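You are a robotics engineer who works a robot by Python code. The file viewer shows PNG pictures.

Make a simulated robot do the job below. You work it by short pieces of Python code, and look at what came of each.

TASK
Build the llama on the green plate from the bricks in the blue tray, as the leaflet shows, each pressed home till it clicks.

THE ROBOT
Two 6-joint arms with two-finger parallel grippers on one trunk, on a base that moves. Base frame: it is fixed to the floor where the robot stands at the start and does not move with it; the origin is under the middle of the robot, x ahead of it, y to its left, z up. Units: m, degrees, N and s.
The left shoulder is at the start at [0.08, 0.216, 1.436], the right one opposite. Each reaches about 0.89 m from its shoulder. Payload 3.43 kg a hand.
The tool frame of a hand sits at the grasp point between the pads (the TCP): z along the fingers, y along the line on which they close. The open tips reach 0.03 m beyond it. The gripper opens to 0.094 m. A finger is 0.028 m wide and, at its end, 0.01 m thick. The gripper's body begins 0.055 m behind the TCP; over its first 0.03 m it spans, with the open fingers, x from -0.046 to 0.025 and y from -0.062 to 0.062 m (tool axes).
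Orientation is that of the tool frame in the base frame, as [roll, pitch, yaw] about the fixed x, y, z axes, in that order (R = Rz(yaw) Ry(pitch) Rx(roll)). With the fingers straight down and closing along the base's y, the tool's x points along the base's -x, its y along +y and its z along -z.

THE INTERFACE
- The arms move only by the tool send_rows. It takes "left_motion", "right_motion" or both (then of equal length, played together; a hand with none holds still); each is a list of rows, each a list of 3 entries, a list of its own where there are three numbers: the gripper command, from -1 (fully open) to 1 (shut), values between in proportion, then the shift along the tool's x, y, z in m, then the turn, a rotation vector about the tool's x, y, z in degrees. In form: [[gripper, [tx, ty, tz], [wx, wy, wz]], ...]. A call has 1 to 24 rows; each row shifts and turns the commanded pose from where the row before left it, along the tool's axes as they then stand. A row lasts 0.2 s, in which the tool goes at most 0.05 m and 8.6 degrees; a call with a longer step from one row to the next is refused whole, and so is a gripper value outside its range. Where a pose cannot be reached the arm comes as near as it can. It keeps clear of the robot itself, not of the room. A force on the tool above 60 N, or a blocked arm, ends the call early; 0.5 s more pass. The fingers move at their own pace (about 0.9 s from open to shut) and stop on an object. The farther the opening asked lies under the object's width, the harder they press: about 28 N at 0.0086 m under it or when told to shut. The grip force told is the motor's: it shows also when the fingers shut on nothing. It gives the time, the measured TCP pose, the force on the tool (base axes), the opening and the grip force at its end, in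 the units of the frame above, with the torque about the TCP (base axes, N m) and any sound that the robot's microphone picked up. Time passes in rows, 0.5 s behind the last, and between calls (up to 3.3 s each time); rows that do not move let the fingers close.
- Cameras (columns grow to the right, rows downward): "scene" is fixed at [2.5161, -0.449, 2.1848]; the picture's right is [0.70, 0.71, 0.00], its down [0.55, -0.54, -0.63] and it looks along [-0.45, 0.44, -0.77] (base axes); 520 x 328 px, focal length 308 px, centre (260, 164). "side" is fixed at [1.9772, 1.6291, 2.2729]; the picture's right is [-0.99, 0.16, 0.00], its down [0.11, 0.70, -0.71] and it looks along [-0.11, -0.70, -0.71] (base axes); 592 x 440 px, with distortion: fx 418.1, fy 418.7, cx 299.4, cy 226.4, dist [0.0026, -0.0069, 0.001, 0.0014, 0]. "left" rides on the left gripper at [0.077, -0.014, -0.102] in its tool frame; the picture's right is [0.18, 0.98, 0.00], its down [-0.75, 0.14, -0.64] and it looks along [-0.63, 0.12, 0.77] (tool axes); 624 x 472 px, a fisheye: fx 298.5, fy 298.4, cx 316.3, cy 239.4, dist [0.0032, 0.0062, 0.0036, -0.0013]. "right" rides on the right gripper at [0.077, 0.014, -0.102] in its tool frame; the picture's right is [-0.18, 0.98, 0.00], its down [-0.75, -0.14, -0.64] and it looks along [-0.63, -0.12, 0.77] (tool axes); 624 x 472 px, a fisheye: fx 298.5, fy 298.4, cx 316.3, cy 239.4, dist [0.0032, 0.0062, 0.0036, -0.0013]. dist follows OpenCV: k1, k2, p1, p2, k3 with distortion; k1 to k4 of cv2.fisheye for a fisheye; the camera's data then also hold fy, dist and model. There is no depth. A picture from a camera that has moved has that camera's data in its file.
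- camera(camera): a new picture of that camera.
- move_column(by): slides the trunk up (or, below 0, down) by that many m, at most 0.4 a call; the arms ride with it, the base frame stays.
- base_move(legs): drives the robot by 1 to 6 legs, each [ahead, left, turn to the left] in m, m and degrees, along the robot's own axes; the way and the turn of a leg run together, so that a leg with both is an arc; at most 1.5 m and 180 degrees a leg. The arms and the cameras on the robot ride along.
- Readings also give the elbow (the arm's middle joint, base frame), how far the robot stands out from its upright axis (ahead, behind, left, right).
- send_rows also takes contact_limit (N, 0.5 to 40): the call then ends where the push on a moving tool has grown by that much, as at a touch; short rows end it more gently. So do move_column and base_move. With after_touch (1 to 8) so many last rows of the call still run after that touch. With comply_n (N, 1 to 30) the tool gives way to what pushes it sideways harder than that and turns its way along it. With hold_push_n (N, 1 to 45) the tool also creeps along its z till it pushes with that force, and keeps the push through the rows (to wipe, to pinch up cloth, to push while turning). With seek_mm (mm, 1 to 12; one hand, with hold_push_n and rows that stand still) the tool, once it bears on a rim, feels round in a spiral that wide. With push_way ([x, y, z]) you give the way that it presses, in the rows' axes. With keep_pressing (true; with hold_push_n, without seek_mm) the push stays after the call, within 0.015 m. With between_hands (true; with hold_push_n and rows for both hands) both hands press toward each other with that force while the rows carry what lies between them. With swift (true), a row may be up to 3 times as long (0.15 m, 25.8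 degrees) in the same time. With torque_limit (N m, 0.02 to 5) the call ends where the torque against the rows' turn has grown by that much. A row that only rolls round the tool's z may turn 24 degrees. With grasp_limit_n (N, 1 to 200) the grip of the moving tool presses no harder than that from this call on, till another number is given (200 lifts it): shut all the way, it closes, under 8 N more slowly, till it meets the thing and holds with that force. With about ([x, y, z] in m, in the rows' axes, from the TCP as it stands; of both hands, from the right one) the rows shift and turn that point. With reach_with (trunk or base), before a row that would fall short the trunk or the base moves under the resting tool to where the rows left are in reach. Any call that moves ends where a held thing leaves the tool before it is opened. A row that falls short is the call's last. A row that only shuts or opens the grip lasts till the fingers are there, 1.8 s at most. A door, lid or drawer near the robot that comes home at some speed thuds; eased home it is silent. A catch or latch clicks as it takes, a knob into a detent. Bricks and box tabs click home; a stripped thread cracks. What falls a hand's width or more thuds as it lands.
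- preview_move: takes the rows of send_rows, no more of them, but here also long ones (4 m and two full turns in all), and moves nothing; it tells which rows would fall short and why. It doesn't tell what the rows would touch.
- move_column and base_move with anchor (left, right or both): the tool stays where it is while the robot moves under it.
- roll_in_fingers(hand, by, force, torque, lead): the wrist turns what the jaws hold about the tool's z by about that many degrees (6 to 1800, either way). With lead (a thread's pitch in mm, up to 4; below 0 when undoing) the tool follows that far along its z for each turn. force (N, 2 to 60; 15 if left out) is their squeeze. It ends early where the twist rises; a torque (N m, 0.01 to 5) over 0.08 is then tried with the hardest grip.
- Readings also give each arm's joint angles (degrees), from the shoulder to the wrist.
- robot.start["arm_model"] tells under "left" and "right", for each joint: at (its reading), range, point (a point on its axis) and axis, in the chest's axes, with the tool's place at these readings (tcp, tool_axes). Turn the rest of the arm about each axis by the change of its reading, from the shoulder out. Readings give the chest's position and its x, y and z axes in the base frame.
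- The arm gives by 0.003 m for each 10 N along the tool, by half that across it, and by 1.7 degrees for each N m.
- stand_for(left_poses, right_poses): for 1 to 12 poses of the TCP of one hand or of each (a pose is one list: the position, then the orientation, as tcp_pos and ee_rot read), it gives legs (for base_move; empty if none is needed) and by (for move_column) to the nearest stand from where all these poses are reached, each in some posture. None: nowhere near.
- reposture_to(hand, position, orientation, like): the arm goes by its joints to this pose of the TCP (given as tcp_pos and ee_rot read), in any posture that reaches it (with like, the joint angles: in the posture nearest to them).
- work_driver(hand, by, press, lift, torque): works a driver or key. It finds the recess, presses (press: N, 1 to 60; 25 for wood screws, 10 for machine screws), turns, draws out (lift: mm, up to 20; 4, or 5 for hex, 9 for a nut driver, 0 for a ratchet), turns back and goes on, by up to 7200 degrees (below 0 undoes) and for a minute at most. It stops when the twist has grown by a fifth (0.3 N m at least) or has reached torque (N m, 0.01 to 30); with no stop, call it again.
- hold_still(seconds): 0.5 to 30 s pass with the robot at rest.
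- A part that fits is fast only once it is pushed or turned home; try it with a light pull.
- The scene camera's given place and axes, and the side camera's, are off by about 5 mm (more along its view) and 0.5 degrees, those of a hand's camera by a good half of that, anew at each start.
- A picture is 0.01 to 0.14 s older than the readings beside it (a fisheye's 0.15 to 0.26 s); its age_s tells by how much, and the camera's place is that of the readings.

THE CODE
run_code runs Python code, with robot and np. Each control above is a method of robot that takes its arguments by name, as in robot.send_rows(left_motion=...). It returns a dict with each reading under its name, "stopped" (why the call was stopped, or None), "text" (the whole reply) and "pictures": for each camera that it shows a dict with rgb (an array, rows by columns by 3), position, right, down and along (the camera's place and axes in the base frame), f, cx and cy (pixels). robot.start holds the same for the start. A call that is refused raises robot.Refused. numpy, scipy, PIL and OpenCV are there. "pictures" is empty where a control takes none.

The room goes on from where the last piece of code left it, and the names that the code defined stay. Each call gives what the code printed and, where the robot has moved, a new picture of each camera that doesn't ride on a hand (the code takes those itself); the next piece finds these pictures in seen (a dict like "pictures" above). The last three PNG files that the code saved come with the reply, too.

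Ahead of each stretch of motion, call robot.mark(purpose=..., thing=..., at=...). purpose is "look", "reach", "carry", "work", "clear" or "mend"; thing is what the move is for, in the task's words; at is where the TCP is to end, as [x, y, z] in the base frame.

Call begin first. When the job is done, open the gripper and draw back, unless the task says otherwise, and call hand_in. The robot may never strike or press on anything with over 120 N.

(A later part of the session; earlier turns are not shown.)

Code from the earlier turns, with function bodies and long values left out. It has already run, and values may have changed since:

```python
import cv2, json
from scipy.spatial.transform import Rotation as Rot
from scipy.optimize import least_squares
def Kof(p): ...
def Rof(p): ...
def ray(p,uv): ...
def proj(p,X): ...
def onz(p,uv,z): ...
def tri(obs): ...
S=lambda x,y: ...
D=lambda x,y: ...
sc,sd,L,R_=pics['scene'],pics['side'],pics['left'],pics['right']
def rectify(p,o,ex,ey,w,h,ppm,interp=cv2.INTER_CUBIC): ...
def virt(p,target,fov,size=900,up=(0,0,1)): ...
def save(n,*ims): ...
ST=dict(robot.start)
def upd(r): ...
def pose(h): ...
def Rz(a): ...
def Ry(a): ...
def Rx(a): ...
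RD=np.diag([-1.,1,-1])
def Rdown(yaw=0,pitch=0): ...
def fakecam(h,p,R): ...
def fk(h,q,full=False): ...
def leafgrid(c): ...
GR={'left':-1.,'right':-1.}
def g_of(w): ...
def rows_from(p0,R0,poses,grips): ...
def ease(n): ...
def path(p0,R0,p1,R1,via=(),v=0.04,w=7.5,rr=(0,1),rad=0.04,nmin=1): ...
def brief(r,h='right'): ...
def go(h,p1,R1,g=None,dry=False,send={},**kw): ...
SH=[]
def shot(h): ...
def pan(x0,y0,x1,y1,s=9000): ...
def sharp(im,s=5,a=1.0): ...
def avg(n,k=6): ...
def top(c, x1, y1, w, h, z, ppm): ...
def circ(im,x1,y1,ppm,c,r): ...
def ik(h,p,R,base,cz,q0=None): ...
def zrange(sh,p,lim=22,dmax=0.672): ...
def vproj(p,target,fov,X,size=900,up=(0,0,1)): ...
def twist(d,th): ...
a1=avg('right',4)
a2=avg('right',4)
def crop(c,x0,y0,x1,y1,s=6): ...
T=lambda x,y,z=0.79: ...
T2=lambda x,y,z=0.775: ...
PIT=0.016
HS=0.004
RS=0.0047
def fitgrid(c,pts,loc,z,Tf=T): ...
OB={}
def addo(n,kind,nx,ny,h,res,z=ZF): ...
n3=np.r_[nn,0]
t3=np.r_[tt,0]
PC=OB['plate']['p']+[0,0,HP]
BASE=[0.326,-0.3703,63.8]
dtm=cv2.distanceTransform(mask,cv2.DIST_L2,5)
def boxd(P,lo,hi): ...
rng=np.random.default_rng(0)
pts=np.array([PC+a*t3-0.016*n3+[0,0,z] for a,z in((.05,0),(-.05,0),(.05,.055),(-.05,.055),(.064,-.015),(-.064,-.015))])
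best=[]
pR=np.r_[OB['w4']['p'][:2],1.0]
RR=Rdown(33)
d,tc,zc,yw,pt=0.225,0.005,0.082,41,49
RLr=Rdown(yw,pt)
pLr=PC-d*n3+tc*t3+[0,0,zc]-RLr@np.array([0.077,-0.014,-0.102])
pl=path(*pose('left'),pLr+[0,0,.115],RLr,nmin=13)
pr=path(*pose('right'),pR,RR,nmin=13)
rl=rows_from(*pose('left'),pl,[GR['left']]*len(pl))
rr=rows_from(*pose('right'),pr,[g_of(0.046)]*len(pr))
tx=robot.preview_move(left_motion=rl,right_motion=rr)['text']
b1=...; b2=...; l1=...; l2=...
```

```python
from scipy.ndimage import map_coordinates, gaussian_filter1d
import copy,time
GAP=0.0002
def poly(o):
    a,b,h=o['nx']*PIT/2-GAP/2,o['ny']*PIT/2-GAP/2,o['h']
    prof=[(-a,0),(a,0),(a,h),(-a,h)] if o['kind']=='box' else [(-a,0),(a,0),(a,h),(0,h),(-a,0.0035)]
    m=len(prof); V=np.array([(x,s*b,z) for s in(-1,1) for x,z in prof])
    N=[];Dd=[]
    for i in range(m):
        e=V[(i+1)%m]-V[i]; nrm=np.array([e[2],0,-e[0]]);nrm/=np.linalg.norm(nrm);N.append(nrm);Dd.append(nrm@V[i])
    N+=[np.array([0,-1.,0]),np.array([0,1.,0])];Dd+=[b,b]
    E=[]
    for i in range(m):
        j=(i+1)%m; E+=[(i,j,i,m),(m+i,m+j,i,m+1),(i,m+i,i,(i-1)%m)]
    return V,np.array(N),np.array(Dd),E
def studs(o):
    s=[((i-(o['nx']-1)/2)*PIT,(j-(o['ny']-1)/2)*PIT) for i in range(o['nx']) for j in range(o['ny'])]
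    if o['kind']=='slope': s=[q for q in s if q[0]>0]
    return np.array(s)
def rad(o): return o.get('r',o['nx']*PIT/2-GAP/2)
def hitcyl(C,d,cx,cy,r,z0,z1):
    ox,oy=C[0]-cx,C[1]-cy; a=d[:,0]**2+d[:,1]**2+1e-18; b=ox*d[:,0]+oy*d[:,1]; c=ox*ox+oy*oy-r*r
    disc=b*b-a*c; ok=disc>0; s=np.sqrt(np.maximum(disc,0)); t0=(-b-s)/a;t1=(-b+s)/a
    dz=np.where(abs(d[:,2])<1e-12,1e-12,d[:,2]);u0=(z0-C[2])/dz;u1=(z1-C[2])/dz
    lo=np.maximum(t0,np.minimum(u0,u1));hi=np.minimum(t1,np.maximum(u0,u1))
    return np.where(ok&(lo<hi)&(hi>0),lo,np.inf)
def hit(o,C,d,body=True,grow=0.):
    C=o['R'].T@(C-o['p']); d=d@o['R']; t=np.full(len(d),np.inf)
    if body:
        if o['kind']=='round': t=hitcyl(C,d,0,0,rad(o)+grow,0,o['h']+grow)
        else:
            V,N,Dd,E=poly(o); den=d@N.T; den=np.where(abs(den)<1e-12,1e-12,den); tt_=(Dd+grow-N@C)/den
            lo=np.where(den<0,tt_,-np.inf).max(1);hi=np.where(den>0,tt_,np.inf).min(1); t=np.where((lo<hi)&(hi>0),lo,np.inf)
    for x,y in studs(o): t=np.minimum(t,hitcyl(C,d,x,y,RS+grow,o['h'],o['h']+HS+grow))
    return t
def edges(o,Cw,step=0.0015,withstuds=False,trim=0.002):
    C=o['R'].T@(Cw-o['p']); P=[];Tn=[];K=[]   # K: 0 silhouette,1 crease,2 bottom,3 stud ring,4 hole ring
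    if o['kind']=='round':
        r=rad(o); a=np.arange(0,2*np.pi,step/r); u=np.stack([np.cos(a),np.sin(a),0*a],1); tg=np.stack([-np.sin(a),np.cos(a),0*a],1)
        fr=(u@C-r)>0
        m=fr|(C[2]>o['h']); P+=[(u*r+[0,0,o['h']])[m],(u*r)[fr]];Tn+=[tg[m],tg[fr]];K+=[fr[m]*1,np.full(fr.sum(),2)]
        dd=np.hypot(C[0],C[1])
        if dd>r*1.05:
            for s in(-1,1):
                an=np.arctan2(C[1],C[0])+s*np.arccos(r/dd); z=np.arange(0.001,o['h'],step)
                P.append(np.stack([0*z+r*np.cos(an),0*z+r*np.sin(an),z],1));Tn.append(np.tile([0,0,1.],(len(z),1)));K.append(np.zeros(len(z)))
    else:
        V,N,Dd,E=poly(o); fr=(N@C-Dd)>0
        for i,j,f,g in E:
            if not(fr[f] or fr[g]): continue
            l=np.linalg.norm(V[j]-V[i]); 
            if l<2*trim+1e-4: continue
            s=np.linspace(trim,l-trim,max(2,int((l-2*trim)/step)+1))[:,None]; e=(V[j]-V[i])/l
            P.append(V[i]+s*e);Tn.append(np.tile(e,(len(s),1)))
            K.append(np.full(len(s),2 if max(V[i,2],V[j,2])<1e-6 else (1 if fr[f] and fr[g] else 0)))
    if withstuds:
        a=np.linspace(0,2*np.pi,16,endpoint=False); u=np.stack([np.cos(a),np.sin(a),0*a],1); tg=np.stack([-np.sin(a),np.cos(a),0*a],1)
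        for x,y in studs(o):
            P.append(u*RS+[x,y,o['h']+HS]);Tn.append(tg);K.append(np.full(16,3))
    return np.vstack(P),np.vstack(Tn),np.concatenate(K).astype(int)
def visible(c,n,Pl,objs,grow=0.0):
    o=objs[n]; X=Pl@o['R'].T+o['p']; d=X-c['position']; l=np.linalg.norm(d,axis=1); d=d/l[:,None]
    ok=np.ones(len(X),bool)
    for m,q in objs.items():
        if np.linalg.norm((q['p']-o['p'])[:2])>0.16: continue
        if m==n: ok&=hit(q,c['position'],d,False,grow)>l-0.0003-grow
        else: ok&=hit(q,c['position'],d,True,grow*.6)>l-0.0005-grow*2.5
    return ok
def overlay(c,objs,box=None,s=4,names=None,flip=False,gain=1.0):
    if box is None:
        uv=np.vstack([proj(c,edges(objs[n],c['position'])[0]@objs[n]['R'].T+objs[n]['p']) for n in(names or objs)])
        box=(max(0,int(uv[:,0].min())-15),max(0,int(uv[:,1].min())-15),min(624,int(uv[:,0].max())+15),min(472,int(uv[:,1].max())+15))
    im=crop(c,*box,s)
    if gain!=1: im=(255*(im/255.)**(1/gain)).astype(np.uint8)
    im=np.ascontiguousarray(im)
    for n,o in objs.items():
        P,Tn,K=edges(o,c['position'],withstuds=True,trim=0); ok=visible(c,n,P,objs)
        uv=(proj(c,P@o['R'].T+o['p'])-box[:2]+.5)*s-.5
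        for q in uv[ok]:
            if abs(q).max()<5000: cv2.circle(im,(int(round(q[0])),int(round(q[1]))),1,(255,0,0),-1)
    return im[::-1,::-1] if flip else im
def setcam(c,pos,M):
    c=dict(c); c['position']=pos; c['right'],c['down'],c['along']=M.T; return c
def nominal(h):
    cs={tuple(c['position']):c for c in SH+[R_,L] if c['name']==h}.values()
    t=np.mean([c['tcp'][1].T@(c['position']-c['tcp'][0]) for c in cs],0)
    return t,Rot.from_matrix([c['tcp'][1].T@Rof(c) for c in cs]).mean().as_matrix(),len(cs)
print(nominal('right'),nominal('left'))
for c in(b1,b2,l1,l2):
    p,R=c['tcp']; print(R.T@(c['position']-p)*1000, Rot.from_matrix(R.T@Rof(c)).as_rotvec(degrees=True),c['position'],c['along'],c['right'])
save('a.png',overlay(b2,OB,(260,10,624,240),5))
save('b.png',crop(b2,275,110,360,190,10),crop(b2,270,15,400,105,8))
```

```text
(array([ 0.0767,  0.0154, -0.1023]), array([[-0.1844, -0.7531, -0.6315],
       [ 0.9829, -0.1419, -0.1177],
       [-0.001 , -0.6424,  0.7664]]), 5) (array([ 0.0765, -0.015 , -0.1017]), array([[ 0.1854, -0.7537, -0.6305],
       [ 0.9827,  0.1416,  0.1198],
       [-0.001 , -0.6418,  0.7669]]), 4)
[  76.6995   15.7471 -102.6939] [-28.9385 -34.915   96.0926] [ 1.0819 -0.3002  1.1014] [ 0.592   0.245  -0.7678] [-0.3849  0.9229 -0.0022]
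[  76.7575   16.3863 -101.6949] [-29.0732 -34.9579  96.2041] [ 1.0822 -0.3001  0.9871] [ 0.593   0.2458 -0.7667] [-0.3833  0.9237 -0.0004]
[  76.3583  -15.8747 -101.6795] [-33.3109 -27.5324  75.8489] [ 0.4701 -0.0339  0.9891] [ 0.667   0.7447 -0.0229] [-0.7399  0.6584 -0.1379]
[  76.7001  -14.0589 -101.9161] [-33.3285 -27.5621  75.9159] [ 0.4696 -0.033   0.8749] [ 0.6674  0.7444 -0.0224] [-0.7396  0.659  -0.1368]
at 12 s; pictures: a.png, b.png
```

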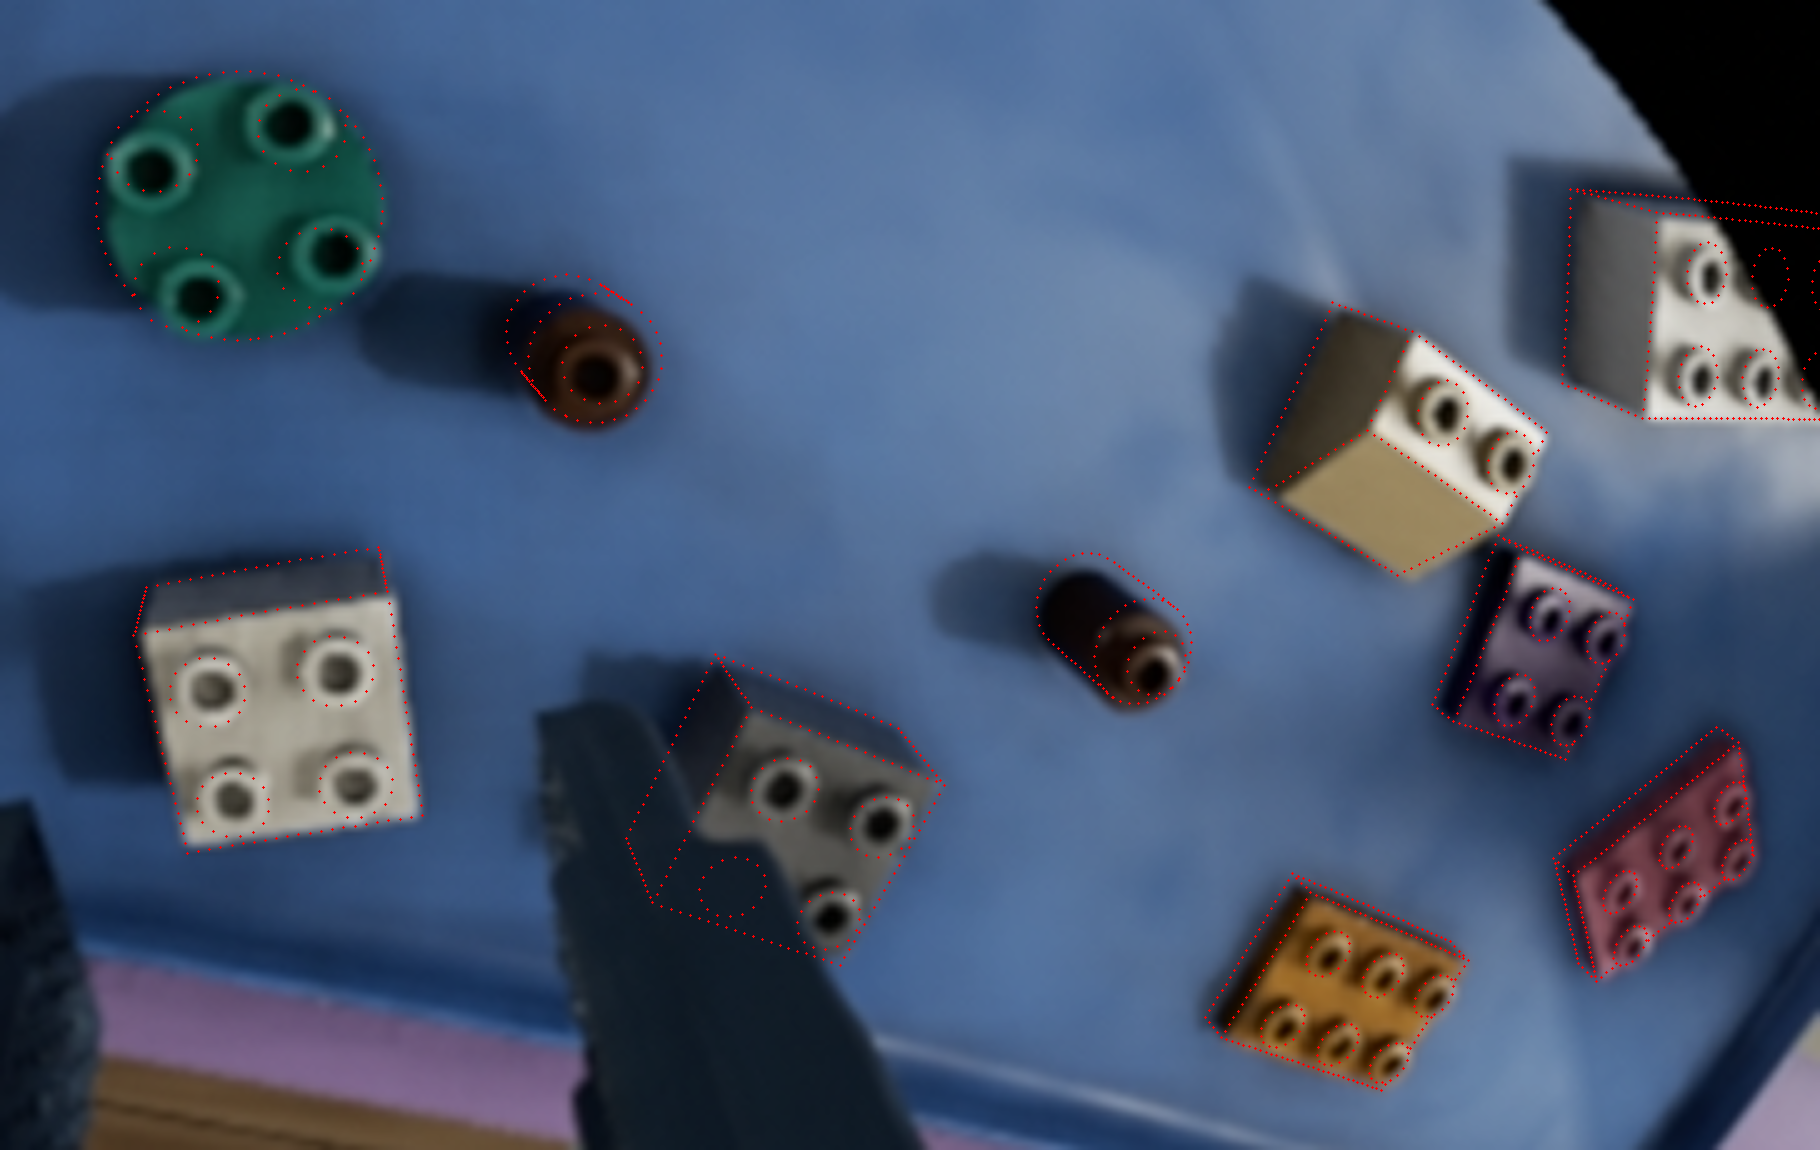

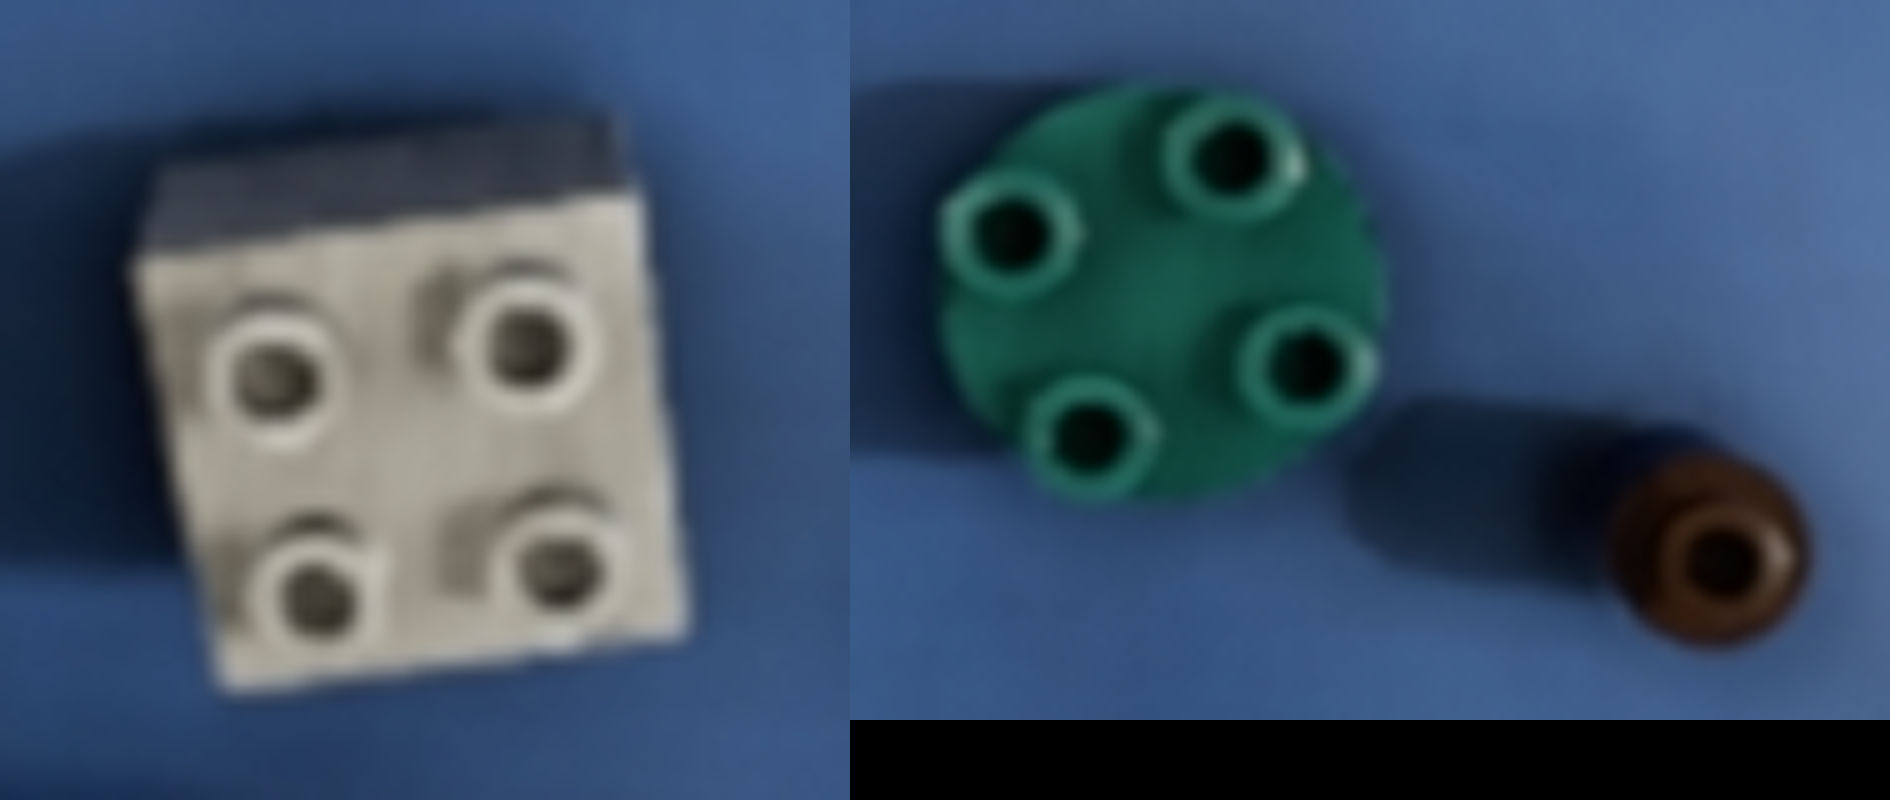

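```python
OB['teal']['R']=Rz(41)
for n in('e1','e2'): OB[n]['r']=0.0073
NOM={'right':nominal('right')[:2],'left':nominal('left')[:2]}
NOM['right']=(np.array([0.0767,0.0144,-0.1022]),NOM['right'][1]);NOM['left']=(np.array([0.0767,-0.0144,-0.1022]),NOM['left'][1])
MNT={'right':np.zeros(6),'left':np.zeros(6)}
rvm=lambda v:Rot.from_rotvec(v).as_matrix()
def toolest(c):
    t,Q=NOM[c['name']]; R2=Rof(c)@Q.T; p1,R1=c['tcp']
    R=Rot.from_matrix([R1,R2]).mean().as_matrix(); return (p1+c['position']-R@t)/2,R
def mount(h,m=None):
    m=MNT[h] if m is None else m; t,Q=NOM[h]; return t+m[:3],rvm(m[3:])@Q
def camfrom(c,p,R,m=None):
    t,Q=mount(c['name'],m); c=setcam(c,p+R@t,R@Q); c['tool']=(p,R); return c
def hitbox(C,d,lo,hi):
    d=np.where(abs(d)<1e-12,1e-12,d);a=(np.array(lo)-C)/d;b=(np.array(hi)-C)/d
    t0=np.minimum(a,b).max(1);t1=np.maximum(a,b).min(1); return np.where((t0<t1)&(t1>0),t0,np.inf)
def gripboxes(w,g=0.0015):
    B=[((-.046,-.066,-.09),(.027,.066,-.052))]
    for s in(-1,1):
        for(xh,th,z0,z1) in((.0145,.0105,.012,.0305),(.0155,.021,-.055,.018)):
            y=sorted([s*(w/2-g),s*(w/2+th+g)]); B.append(((-xh-g,y[0],z0),(xh+g,y[1],z1+g)))
    return B
def free(c,X):
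    d=X-c['position'];l=np.linalg.norm(d,axis=1);d=d/l[:,None]; uv=proj(c,X)
    ok=(np.hypot(uv[:,0]-316.3,uv[:,1]-239.4)<335)&(uv[:,0]>4)&(uv[:,0]<619)&(uv[:,1]>4)&(uv[:,1]<467)
    for (p,R),w in [(c['tool'],c['w'])]+c.get('others',[]):
        for lo,hi in gripboxes(w): ok&=hitbox(R.T@(c['position']-p),d@R,lo,hi)>l
    return ok
def samp(im,uv): return np.stack([map_coordinates(im[...,k],[uv[...,1],uv[...,0]],order=3,prefilter=False,mode='nearest') for k in range(3)],-1)
GAM=1.0
def measure(c,objs,names,rng=3.,minc=2.5):
    im=255*(c['rgb']/255.)**GAM; out=[]
    for n in names:
        o=objs[n]; P,Tn,K=edges(o,c['position']); X=P@o['R'].T+o['p']
        ok=free(c,X)
        if ok.sum()<5: continue
        ok&=visible(c,n,P,objs,0.0008); P,Tn,K,X=P[ok],Tn[ok],K[ok],X[ok]
        if len(P)>0:
            uv=proj(c,X); tg=proj(c,X+1e-4*Tn@o['R'].T)-uv; ln=np.linalg.norm(tg,axis=1); tg/=ln[:,None]; nr=np.stack([-tg[:,1],tg[:,0]],1)
            s=np.arange(-rng-.5,rng+.51,.25)
            pr=sum(samp(im,uv[:,None]+s[None,:,None]*nr[:,None]+k*tg[:,None]) for k in(-1,0,1))/3
            g=np.linalg.norm(pr[:,2:]-pr[:,:-2],axis=2)/.5/np.sqrt(3); s=s[1:-1]
            pk=(g[:,1:-1]>g[:,:-2])&(g[:,1:-1]>=g[:,2:])
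            sc_=np.where(pk,g[:,1:-1]*np.exp(-.5*(s[1:-1]/(rng*.6))**2),0); i=sc_.argmax(1)+1; ar=np.arange(len(i))
            g0,g1,g2=g[ar,i-1],g[ar,i],g[ar,i+1]; off=s[i]+.25*.5*(g0-g2)/(g0-2*g1+g2-1e-9)
            good=(sc_.max(1)>0)&(g1>minc)
            # drop points with another model edge close by
            dd=uv[:,None]-uv[None]; al=abs((dd*tg[:,None]).sum(2)); ac=abs((dd*nr[:,None]).sum(2))
            good&=~((al<2)&(ac>0.3)&(ac<3.0)).any(1)
            w=np.clip(g1/10,0.3,1)*np.where(K==2,0.4,1)*np.sqrt(np.clip(ln*15/3,0.1,1))
            out.append((n,P[good],(uv+off[:,None]*nr)[good],nr[good],w[good],K[good]))
        Sx=np.c_[studs(o),np.full(len(studs(o)),o['h']+HS)]; X=Sx@o['R'].T+o['p']
        ok=np.ones(len(X),bool)
        for dx in((.004,0,0),(-.004,0,0),(0,.004,0),(0,-.004,0)): ok&=free(c,X+o['R']@dx)&visible(c,n,Sx+dx+np.array([0,0,.0005]),objs)
        d=c['position']-X; ok&=(d@o['R'][:,2])/np.linalg.norm(d,axis=1)>0.6
        gx=np.arange(-28,29)*0.00025; G=np.stack(list(np.meshgrid(gx,gx))+[np.zeros((57,57))],-1)
        kx=np.arange(-18,19)*0.00025; rr_=np.hypot(*np.meshgrid(kx,kx)); disc=(rr_<0.0027)*1.;ring=((rr_>0.0030)&(rr_<0.0044))*1.; ker=(ring/ring.sum()-disc/disc.sum()).astype(np.float32)
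        for s_,x in zip(Sx[ok],X[ok]):
            pa=samp(im,proj(c,x+G@o['R'].T)).mean(2).astype(np.float32); m=cv2.matchTemplate(pa,ker,cv2.TM_CCORR)
            j,i=np.unravel_index(m.argmax(),m.shape)
            if min(i,j)<1 or max(i,j)>19 or m.max()<4: continue
            ox=i-10+.5*(m[j,i-1]-m[j,i+1])/(m[j,i-1]-2*m[j,i]+m[j,i+1]);oy=j-10+.5*(m[j-1,i]-m[j+1,i])/(m[j-1,i]-2*m[j,i]+m[j+1,i])
            q=proj(c,x+o['R']@[ox*.00025,oy*.00025,0]); out.append((n,np.array([s_,s_]),np.array([q,q]),np.eye(2),np.full(2,np.clip(m.max()/15,.3,1.2)),np.full(2,4)))
    return out
def yawof(R): return np.degrees(np.arctan2(R[1,0],R[0,0]))
def bundle(views,objs,iters=(3,2,1.5),verbose=True):
    names=list(objs); nv=len(views); T0=[toolest(c) for c in views]
    x=np.zeros(12+6*nv+3*len(names)+7); x[:6]=MNT['right']*1000; x[6:12]=MNT['left']*1000
    def unpack(x):
        x=x/1000; cs=[]
        for i,c in enumerate(views):
            d=x[12+6*i:18+6*i]; cs.append(camfrom(c,T0[i][0]+d[:3],rvm(d[3:])@T0[i][1],x[:6] if c['name']=='right' else x[6:12]))
        ob={}
        for i,n in enumerate(names):
            d=x[12+6*nv+3*i:15+6*nv+3*i]; o=dict(objs[n]); o['p']=o['p']+[d[0],d[1],x[-1] if n=='plate' else x[-2]]; o['R']=rvm([0,0,d[2]*10])@o['R']; ob[n]=o
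        return cs,ob
    for rng in iters:
        cs,ob=unpack(x); M=[measure(c,ob,names if c['name']=='right' else ['plate'],rng) for c in cs]
        def res(x,raw=False):
            cs,ob=unpack(x); r=[]
            for c,ms in zip(cs,M):
                if not ms: r.append(np.zeros(1)); continue
                Xs=[]
                for n,P,q,nr,w,K in ms:
                    o=ob[n];P=P.copy(); top_=P[:,2]>o['h']-1e-6
                    P[:,2]+=np.where(top_,x[-3] if o['h']>.01 else x[-4],0)/1000+np.where(K==4,x[-5],0)/1000
                    if o['kind']!='round':
                        for k,nk in((0,'nx'),(1,'ny')): P[:,k]+=np.where(abs(P[:,k])>o[nk]*PIT/2-GAP/2-1e-6,np.sign(P[:,k]),0)*x[-6]/1000
                    Xs.append((P*(1+x[-7]/1000))@o['R'].T+o['p'])
                e=((proj(c,np.vstack(Xs))-np.vstack([m[2] for m in ms]))*np.vstack([m[3] for m in ms])).sum(1)
                w=np.concatenate([m[4] for m in ms])
                r.append(e if raw else np.sign(e)*np.sqrt(np.log1p((e/.35)**2))*w*.7)
            if raw: return r
            pri=np.r_[x[:12]/np.tile([3,3,3,5,5,5],2),x[12:12+6*nv]/np.tile([.6,.6,.6,1.5,1.5,1.5],nv),x[12+6*nv:-7]/20,x[-7:]/[10,.5,1,1,1,5,5]]
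            return np.concatenate(r+[pri])
        s=least_squares(res,x,max_nfev=12,diff_step=None); x=s.x
    cov=np.linalg.inv(s.jac.T@s.jac); sg=np.sqrt(np.diag(cov))
    if verbose:
        print('mountR',x[:6],sg[:6]);print('mountL',x[6:12]);print('scale,grow,hs,hp,hb,zf,zp',x[-7:],sg[-7:])
        for i,e in enumerate(res(x,True)): print(i,len(e),round(np.median(abs(e)),3),x[12+6*i:18+6*i])
    return x,unpack(x)
t0=time.time()
x,(cs,ob)=bundle([a1,a2,b1,b2],OB); print(time.time()-t0)
for n,o in ob.items(): print(n,o['p'],round(yawof(o['R']),2))
save('a.png',overlay(cs[3],ob,(260,10,624,240),5))
```

```text
mountR [-4.8756 -0.2605 -0.8374  3.7387 -0.3586  0.5702] [1.4895 1.4499 2.3076 1.15   1.8451 2.0152]
mountL [ 0. -0.  0.  0. -0.  0.]
scale,grow,hs,hp,hb,zf,zp [-1.7208  0.0952  0.8172 -0.8277 -0.8338 -1.2215 -1.2759] [2.5423 0.0418 0.101  0.2199 0.1925 2.3353 2.374 ]
0 577 0.164 [ 0.4915 -0.2966 -0.2413 -0.5037 -1.1475  0.3187]
1 1173 0.139 [-0.3649  0.3708  0.2952  0.1282  1.1496  0.7549]
2 828 0.13 [-0.1633 -0.1621  0.0607  0.5112  0.9894 -1.4081]
3 699 0.168 [-0.0348  0.0485 -0.0786 -1.0428 -0.8543  0.2719]
19.02185559272766
w2 [ 0.918  -0.1462  0.7898] -10.78
w3 [ 0.9464 -0.1991  0.7898] -36.08
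w1 [0.958  0.0071 0.7898] 7.2
w4 [ 1.1602 -0.2686  0.7898] 31.08
grey [ 1.1465 -0.1961  0.7898] 6.79
body [ 0.9741 -0.0791  0.7898] -53.4
slope [ 1.0482 -0.1378  0.7898] -172.29
head [ 1.0077 -0.2902  0.7898] 39.7
pink [ 1.0637 -0.014   0.7898] -22.96
purple [ 1.055  -0.0822  0.7898] 18.1
orange [ 1.1269 -0.0694  0.7898] -80.18
e1 [ 1.099  -0.1654  0.7898] -0.14
e2 [ 1.102  -0.254   0.7898] -0.1
teal [ 1.1005 -0.2984  0.7898] 41.6
plate [0.6976 0.0005 0.7853] -80.77
at 12 s; pictures: a.png
```

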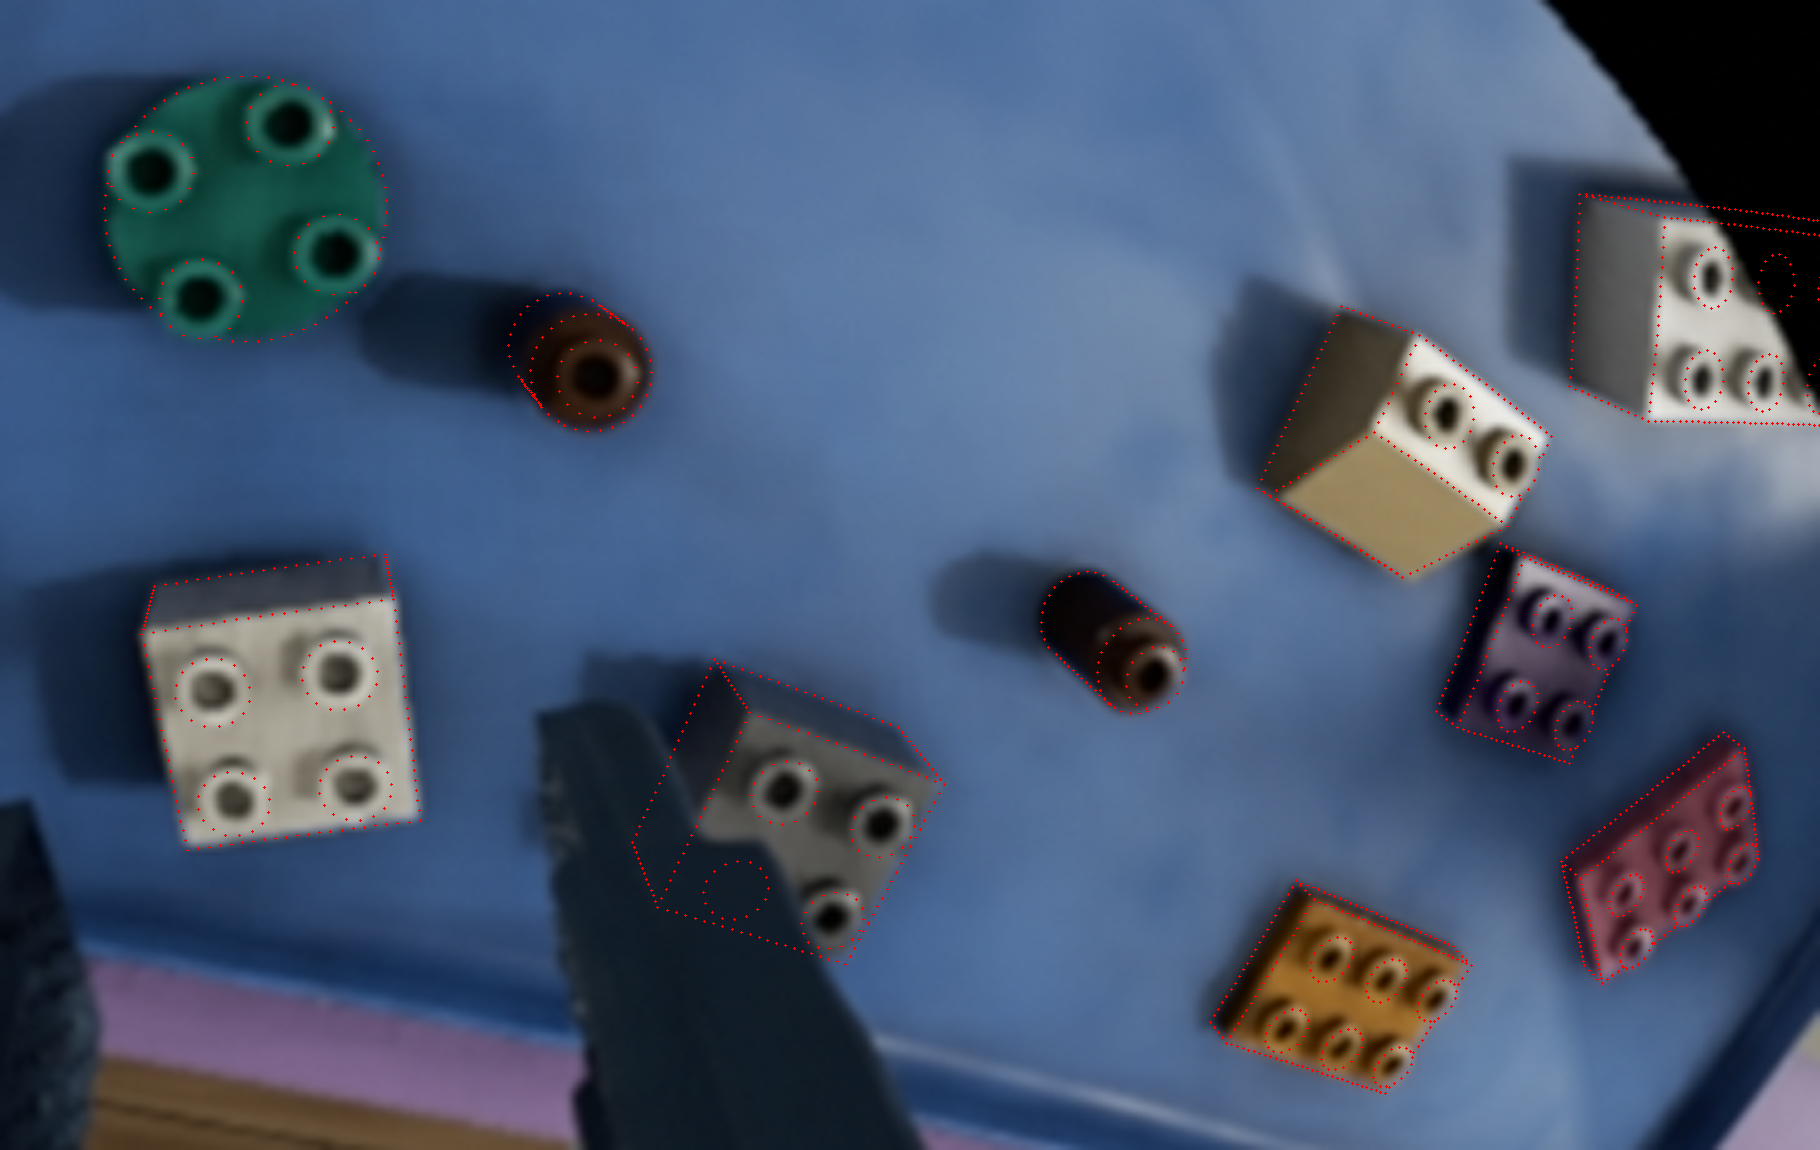

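```python
HS=0.0045
for GAM in(2.2,):
    x,(cs,ob)=bundle([a1,a2,b1,b2],OB)
def bright(im,g=2.): return (255*(im/255.)**(1/g)).astype(np.uint8)
def tipsview(c,box,s=12):
    im=np.ascontiguousarray(bright(crop(c,*box,s),1.8)); p,R=c['tool']
    for sg in(-1,1):
        for xx in(-.014,-.01,-.005,0,.005,.01,.014):
            q=(proj(c,p+R@[xx,sg*c['w']/2,.03])-box[:2]+.5)*s-.5; cv2.circle(im,(int(q[0]),int(q[1])),4 if xx==0 else 2,(255,0,0),-1)
    return im
save('a.png',tipsview(cs[1],(180,165,255,245)),tipsview(cs[1],(400,135,480,215)))
save('b.png',tipsview(cs[2],(220,160,295,240)),tipsview(cs[2],(350,140,430,220)))
```

```text
mountR [-4.5665  0.3118 -0.408   3.3103 -2.4506  0.6187] [1.5227 1.4596 2.3095 1.2145 2.0647 2.0312]
mountL [ 0.  0.  0. -0.  0.  0.]
scale,grow,hs,hp,hb,zf,zp [-0.7872 -0.1688  0.1492 -0.5943 -1.0623 -1.1632 -0.1152] [2.6994 0.0456 0.1091 0.3764 0.2746 2.3419 2.3911]
0 561 0.156 [ 0.5008 -0.2397 -0.4051 -0.3337 -0.5933 -0.5265]
1 1065 0.119 [-0.3887  0.3124  0.5389  0.4724  0.1263  1.1424]
2 716 0.109 [-0.2607 -0.2335 -0.0029  0.2154  1.1607 -1.4007]
3 573 0.159 [ 0.0802  0.1125 -0.1125 -0.5592 -0.685   0.7059]
at 12 s; pictures: a.png, b.png
```

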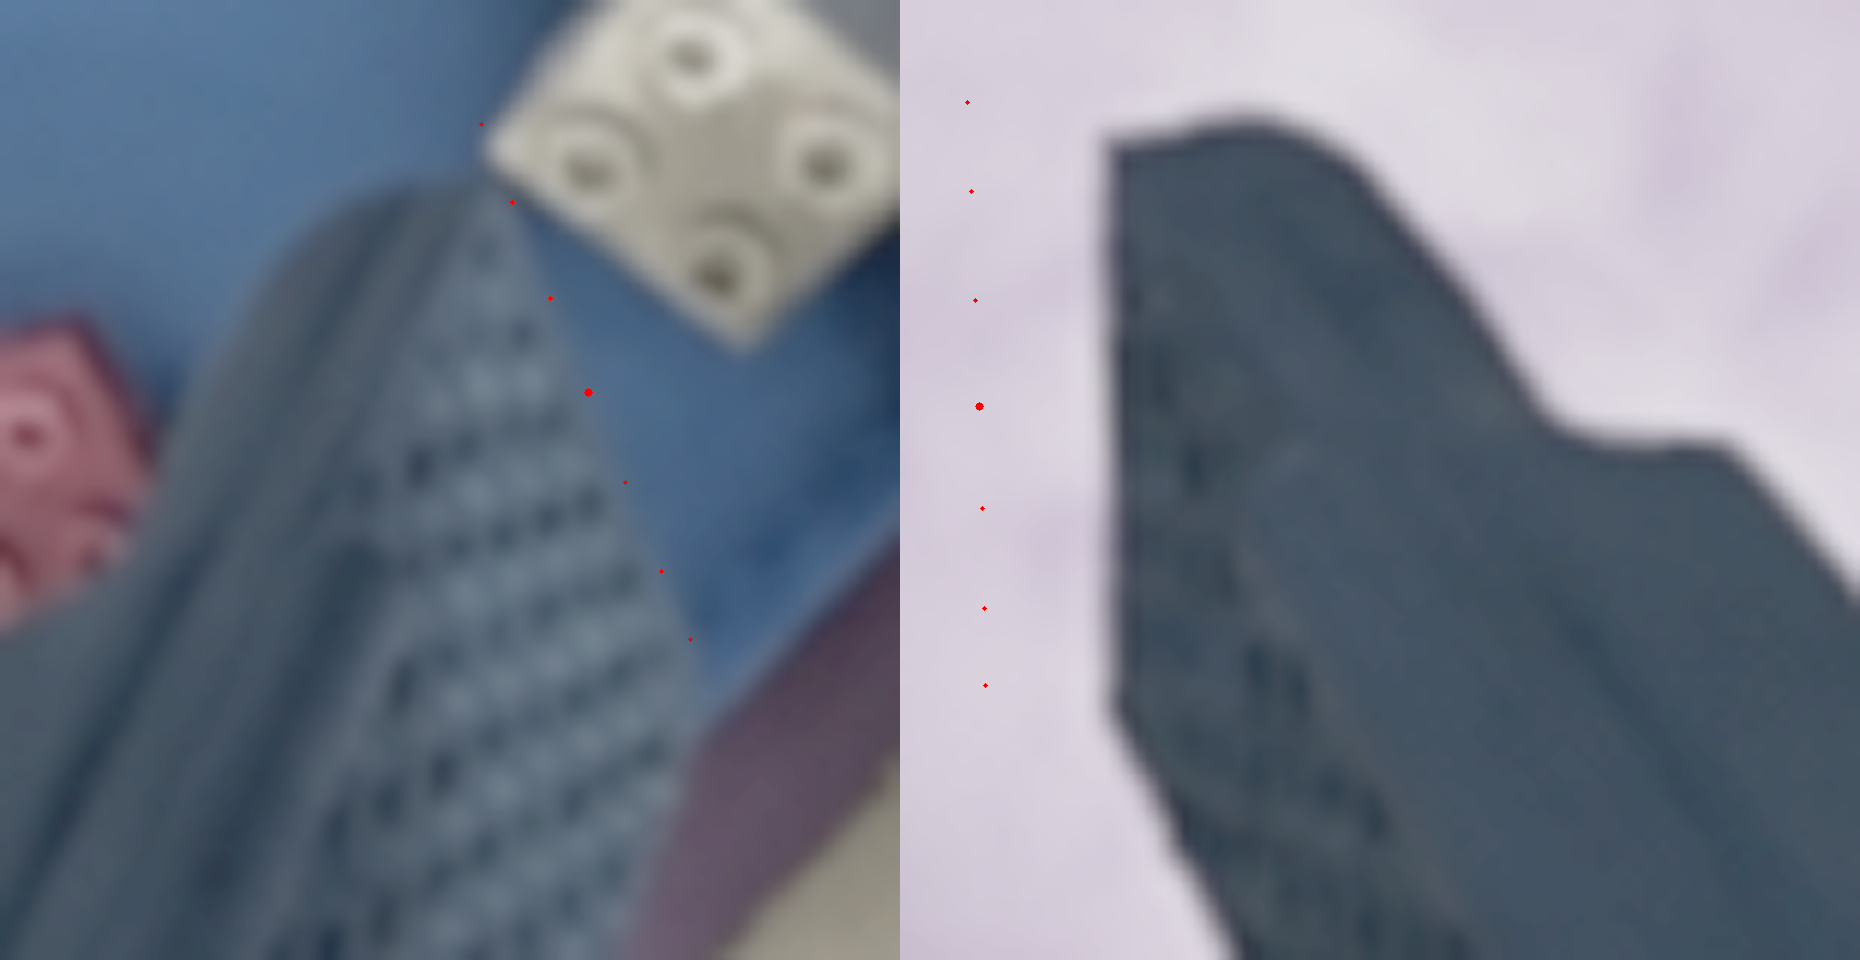

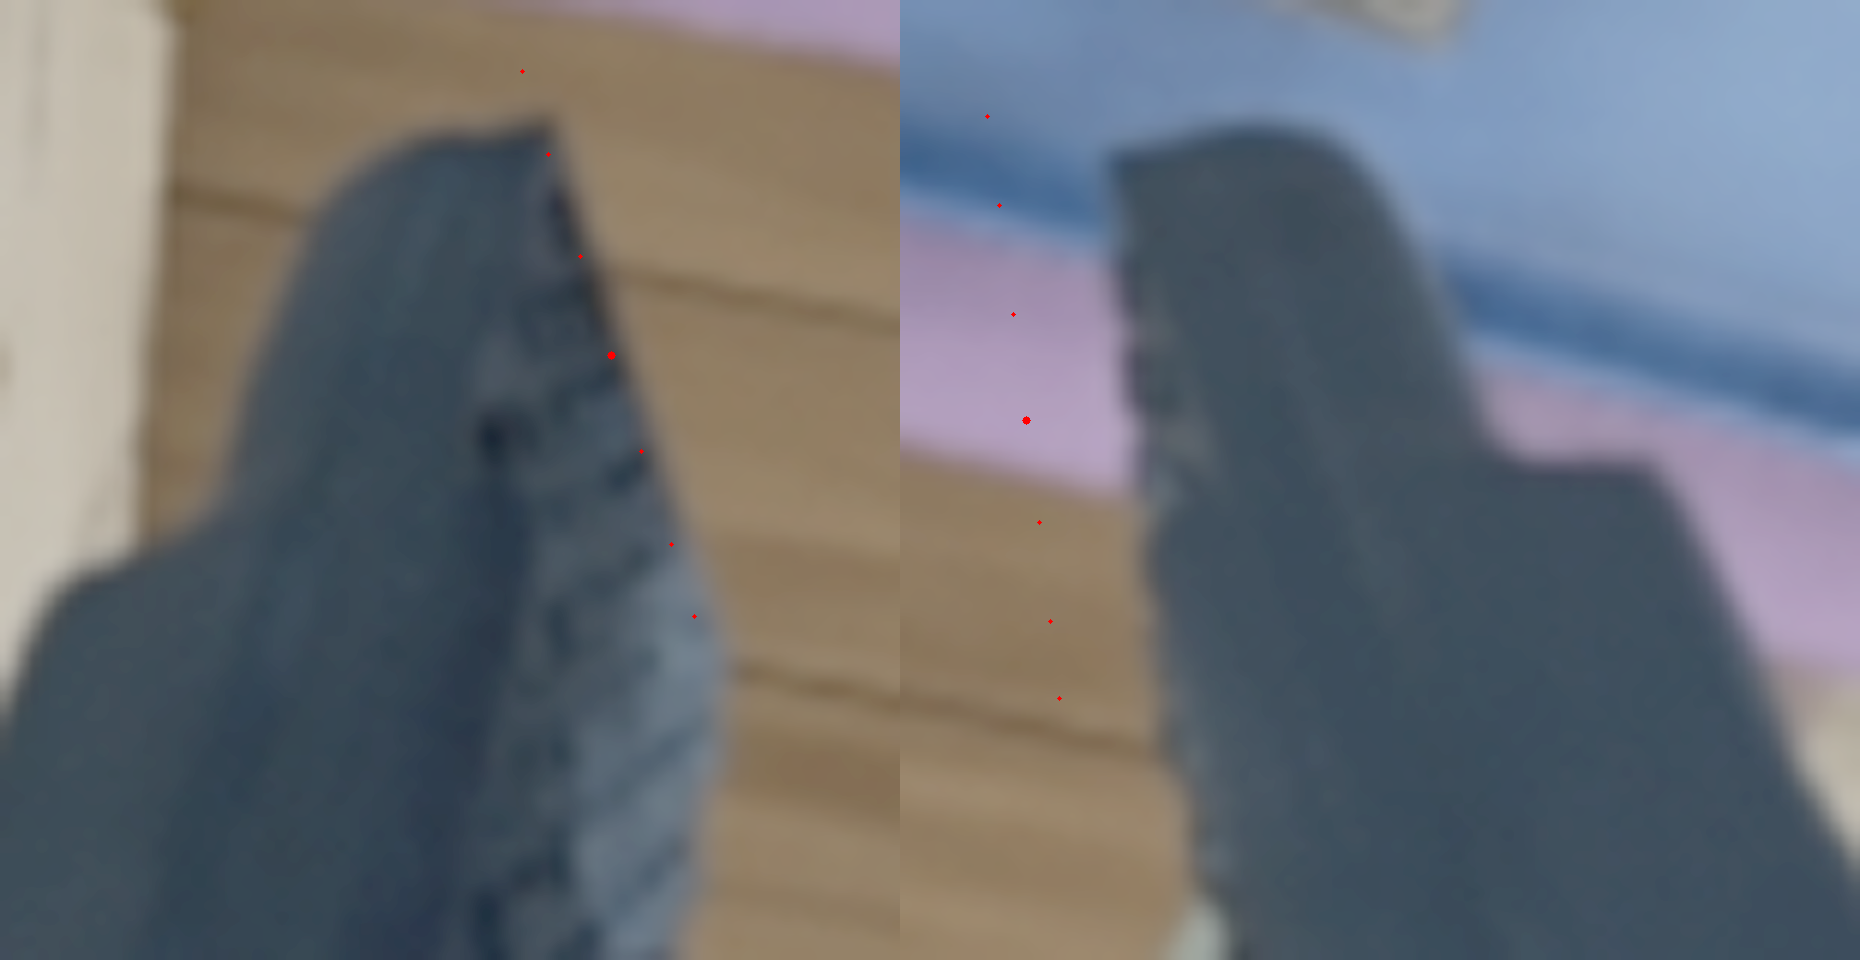

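```python
TIP=[]
for w,sg,box,near,far in[(0.094,-1,(180,165),(505,180),(708,725)),(0.094,1,(400,135),(207,138),(212,710)),(0.0464,-1,(220,160),(555,116),(728,660)),(0.0464,1,(350,140),(208,153),(268,725))]:
    for sx,q in((1,near),(-1,far)): TIP.append((w,sg,sx,(np.array(q)+.5)/12-.5+box))
def tipres(m,e):
    t,Q=mount('right',m); c=setcam(R_,t,Q)
    return np.concatenate([proj(c,[sx*(.014+e[0]),sg*(w/2+e[1]),.03+e[2]])-q for w,sg,sx,q in TIP])
s=least_squares(lambda x:np.r_[tipres(x[:6]/1000,x[6:]/1000)/.5,x[:3]/3,(x[3:6]-[3.5,-1.4,.6])/[1.2,2,2],x[6:]/[.5,1,.5]],np.zeros(9))
print(s.x,np.sqrt(np.diag(np.linalg.inv(s.jac.T@s.jac))));print(tipres(s.x[:6]/1000,s.x[6:]/1000))
import inspect
def bundle(views,objs,iters=(3,2,1.5),verbose=True):
    names=list(objs); nv=len(views); T0=[toolest(c) for c in views]; E=10
    x=np.zeros(12+6*nv+3*len(names)+E); x[:6]=MNT['right']*1000; x[6:12]=MNT['left']*1000
    def unpack(x):
        x=x/1000; cs=[]
        for i,c in enumerate(views):
            d=x[12+6*i:18+6*i]; cs.append(camfrom(c,T0[i][0]+d[:3],rvm(d[3:])@T0[i][1],x[:6] if c['name']=='right' else x[6:12]))
        ob={}
        for i,n in enumerate(names):
            d=x[12+6*nv+3*i:15+6*nv+3*i]; o=dict(objs[n]); o['p']=o['p']+[d[0],d[1],x[-1] if n=='plate' else x[-2]]; o['R']=rvm([0,0,d[2]*10])@o['R']; ob[n]=o
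        return cs,ob
    for rng in iters:
        cs,ob=unpack(x); M=[measure(c,ob,c.get('use',names),rng) for c in cs]
        def res(x,raw=False):
            cs,ob=unpack(x); r=[]
            for c,ms in zip(cs,M):
                if not ms: r.append(np.zeros(1)); continue
                Xs=[]
                for n,P,q,nr,w,K in ms:
                    o=ob[n];P=P.copy(); top_=P[:,2]>o['h']-1e-6
                    P[:,2]+=np.where(K==2,x[-3] if o['h']>.01 else x[-4],0)/1000+np.where(K==4,x[-5],0)/1000
                    if o['kind']!='round':
                        for k,nk in((0,'nx'),(1,'ny')): P[:,k]+=np.where(abs(P[:,k])>o[nk]*PIT/2-GAP/2-1e-6,np.sign(P[:,k]),0)*x[-6]/1000
                    Xs.append((P*(1+x[-7]/1000))@o['R'].T+o['p'])
                e=((proj(c,np.vstack(Xs))-np.vstack([m[2] for m in ms]))*np.vstack([m[3] for m in ms])).sum(1)
                w=np.concatenate([m[4] for m in ms])
                r.append(e if raw else np.sign(e)*np.sqrt(np.log1p((e/.35)**2))*w*.7)
            if raw: return r
            pri=np.r_[tipres(x[:6]/1000,x[-10:-7]/1000)/.7,x[:12]/np.tile([3,3,3,5,5,5],2),x[12:12+6*nv]/np.tile([.6,.6,.6,1.5,1.5,1.5],nv),x[12+6*nv:-E]/20,x[-E:]/[.5,1,.5,3,.5,1,1,1,5,5]]
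            return np.concatenate(r+[pri])
        s=least_squares(res,x,max_nfev=12); x=s.x
    cov=np.linalg.inv(s.jac.T@s.jac); sg=np.sqrt(np.diag(cov))
    if verbose:
        print('mountR',x[:6],sg[:6]);print('mountL',x[6:12]);print('tip(3),scale,grow,hs,botp,botb,zf,zp',x[-E:],sg[-E:])
        for i,e in enumerate(res(x,True)): print(i,len(e),round(np.median(abs(e)),3),x[12+6*i:18+6*i])
    return x,unpack(x)
GAM=1.8;GAP=0.0004
x,(cs,ob)=bundle([a1,a2,b1,b2],OB)
for n,o in ob.items(): print(n,o['p'],round(yawof(o['R']),2))
print(cs[3]['tool'][0],Rot.from_matrix(cs[3]['tool'][1]).as_euler('xyz',degrees=True))
```

```text
[-5.0207 -2.7709  4.6193  2.5828 -1.3581  4.4983 -0.3222  0.9903 -0.1283] [0.5619 0.2412 0.9995 1.1711 1.9822 1.568  0.135  0.2581 0.4938]
[-0.6585 -0.2006  0.158  -2.6848 -0.3202 -0.0617 -0.1457  0.8947  0.1055  0.4365  0.1526  0.617   0.1934 -0.0303  0.4119  0.9069]
mountR [-4.6851 -2.7859  3.771   2.2205 -0.8593  3.9591] [0.6164 0.2496 1.081  1.131  1.5958 1.5335]
mountL [-0.  0. -0.  0. -0.  0.]
tip(3),scale,grow,hs,botp,botb,zf,zp [-0.2438  1.1756 -0.2196 -0.6509 -0.0082  0.1993 -0.0466  0.4914 -6.4788 -5.1711] [0.1698 0.3021 0.4909 1.9095 0.0399 0.101  0.4045 0.346  1.262  1.3473]
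0 725 0.161 [ 0.8487  0.3802 -0.1585  0.3709 -1.2547  0.0949]
1 1106 0.123 [-0.5913  0.1202  0.6982  0.0101  0.5817  1.3124]
2 765 0.113 [-0.2391 -0.4276 -0.1406  0.0045  0.9818 -1.2419]
3 646 0.134 [-0.1106 -0.0863 -0.2313 -1.3776 -0.7637  0.6836]
w2 [ 0.9195 -0.1478  0.7845] -10.95
w3 [ 0.9477 -0.2008  0.7845] -36.15
w1 [0.9601 0.0052 0.7845] 7.17
w4 [ 1.1612 -0.271   0.7845] 30.77
grey [ 1.1478 -0.1984  0.7845] 6.44
body [ 0.9759 -0.0809  0.7845] -53.54
slope [ 1.0498 -0.1399  0.7845] -172.53
head [ 1.0086 -0.292   0.7845] 39.46
pink [ 1.0657 -0.0161  0.7845] -23.12
purple [ 1.0568 -0.0841  0.7845] 17.6
orange [ 1.1287 -0.0716  0.7845] -80.2
e1 [ 1.1005 -0.1673  0.7845] -0.37
e2 [ 1.1033 -0.256   0.7845] -0.39
teal [ 1.1015 -0.3005  0.7845] 41.37
plate [ 0.6998 -0.0007  0.7814] -80.95
[ 1.1547 -0.2712  0.8848] [-179.8239   -0.0797 -146.7299]
at 12 s; pictures: none, as the robot has not moved
```

```python
MNT['right']=x[:6]/1000; OB=ob; VIEWS=[a1,a2,b1,b2]
def rob(e,w): return np.sign(e)*np.sqrt(np.log1p((e/.35)**2))*w*.7
def resid(c,ob,ms):
    X=np.vstack([m[1]@ob[m[0]]['R'].T+ob[m[0]]['p'] for m in ms])
    return ((proj(c,X)-np.vstack([m[2] for m in ms]))*np.vstack([m[3] for m in ms])).sum(1),np.concatenate([m[4] for m in ms])
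def eul(R):
    M=R@RD.T; y=yawof(M); t=Rot.from_matrix(M@Rz(-y)).as_rotvec(degrees=True); return np.array([t[0],t[1],y]).round(2)
def locate(c,objs,names=None,iters=(4,2.5,1.5),verbose=True):
    p0,R0=toolest(c); x=np.zeros(6); names=names or list(objs)
    mk=lambda x:camfrom(c,p0+x[:3]/1000,rvm(x[3:]/1000)@R0)
    for rng in iters:
        ms=measure(mk(x),objs,names,rng)
        s=least_squares(lambda x:np.r_[rob(*resid(mk(x),objs,ms)),x/[1,1,1,1.5,1.5,1.5]],x); x=s.x
    c2=mk(x); e,w=resid(c2,objs,ms)
    if verbose: print('locate',c2['tool'][0],eul(c2['tool'][1]),'corr',x.round(2),'n',len(e),'med',np.median(abs(e)).round(3))
    return c2
def go(h,p1,R1,g=None,dry=False,send={},frm=None,gat=0,**kw):
    p0,R0=frm or pose(h); ps=path(p0,R0,p1,R1,**kw)
    if g is None: g=GR[h]
    rows=rows_from(p0,R0,ps,[GR[h] if i<gat else g for i in range(len(ps))])
    tx=robot.preview_move(**{h+'_motion':rows[:24]})['text']
    if dry or not tx.startswith('every row'):
        print(len(rows),tx)
        if dry: return
        raise RuntimeError('out of reach')
    GR[h]=g
    for i in range(0,len(rows),24):
        r=upd(robot.send_rows(**{h+'_motion':rows[i:i+24]},**send)); brief(r,h)
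        if r['stopped']: break
    return r
def brief(r,h='right'):
    print('t',r.get('t'),'stopped:',r['stopped'],'|',r[h+'_tcp_pos'],eul(pose(h)[1]),'F',r[h+'_wrist_force'],'T',r[h+'_wrist_torque'],'w',r[h+'_width'],'g',r[h+'_grasp_force'],'q',r.get(h+'_joint angles'),'cz',r['chest position'][2])
    for l in r['text'].split('\n'):
        if l.split(':')[0] not in robot.start and 'joints allow' not in l: print('   >>',l)
c=locate(b2,OB)
o=OB['w4']; pg=o['p']+[0,0,0.038]; Rg=Rdown(yawof(o['R']))
go('right',pg,Rg,frm=c['tool'],via=[pg+[0,0,.03]],v=0.02,rr=(0,.6))
b3=avg('right',4); c=locate(b3,OB); print('target',pg,eul(Rg))
save('a.png',overlay(c,OB,(200,20,624,280),4))
```

```text
locate [ 1.1546 -0.2712  0.8848] [-0.19 -0.03 33.27] corr [-0.12 -0.09 -0.27 -1.43 -0.76  0.61] n 646 med 0.137
t 13.7 stopped: None | [1.1619, -0.2692, 0.8368] [-0.83 -0.95 30.3 ] F [-3.6, 0.1, 24.9] T [-0.86, -0.08, -0.03] w 0.0459 g 0.0 q [52.0, 62.1, 0.0, 7.4, -1.1, -69.0, -18.1] cz 1.3213
locate [ 1.1617 -0.2688  0.837 ] [-0.78 -0.96 30.42] corr [-0.38 -0.12  0.52  2.26 -0.91  1.83] n 374 med 0.343
target [ 1.1612 -0.271   0.8225] [ 0.    0.   30.77]
at 14 s; pictures: scene, side, a.png
```

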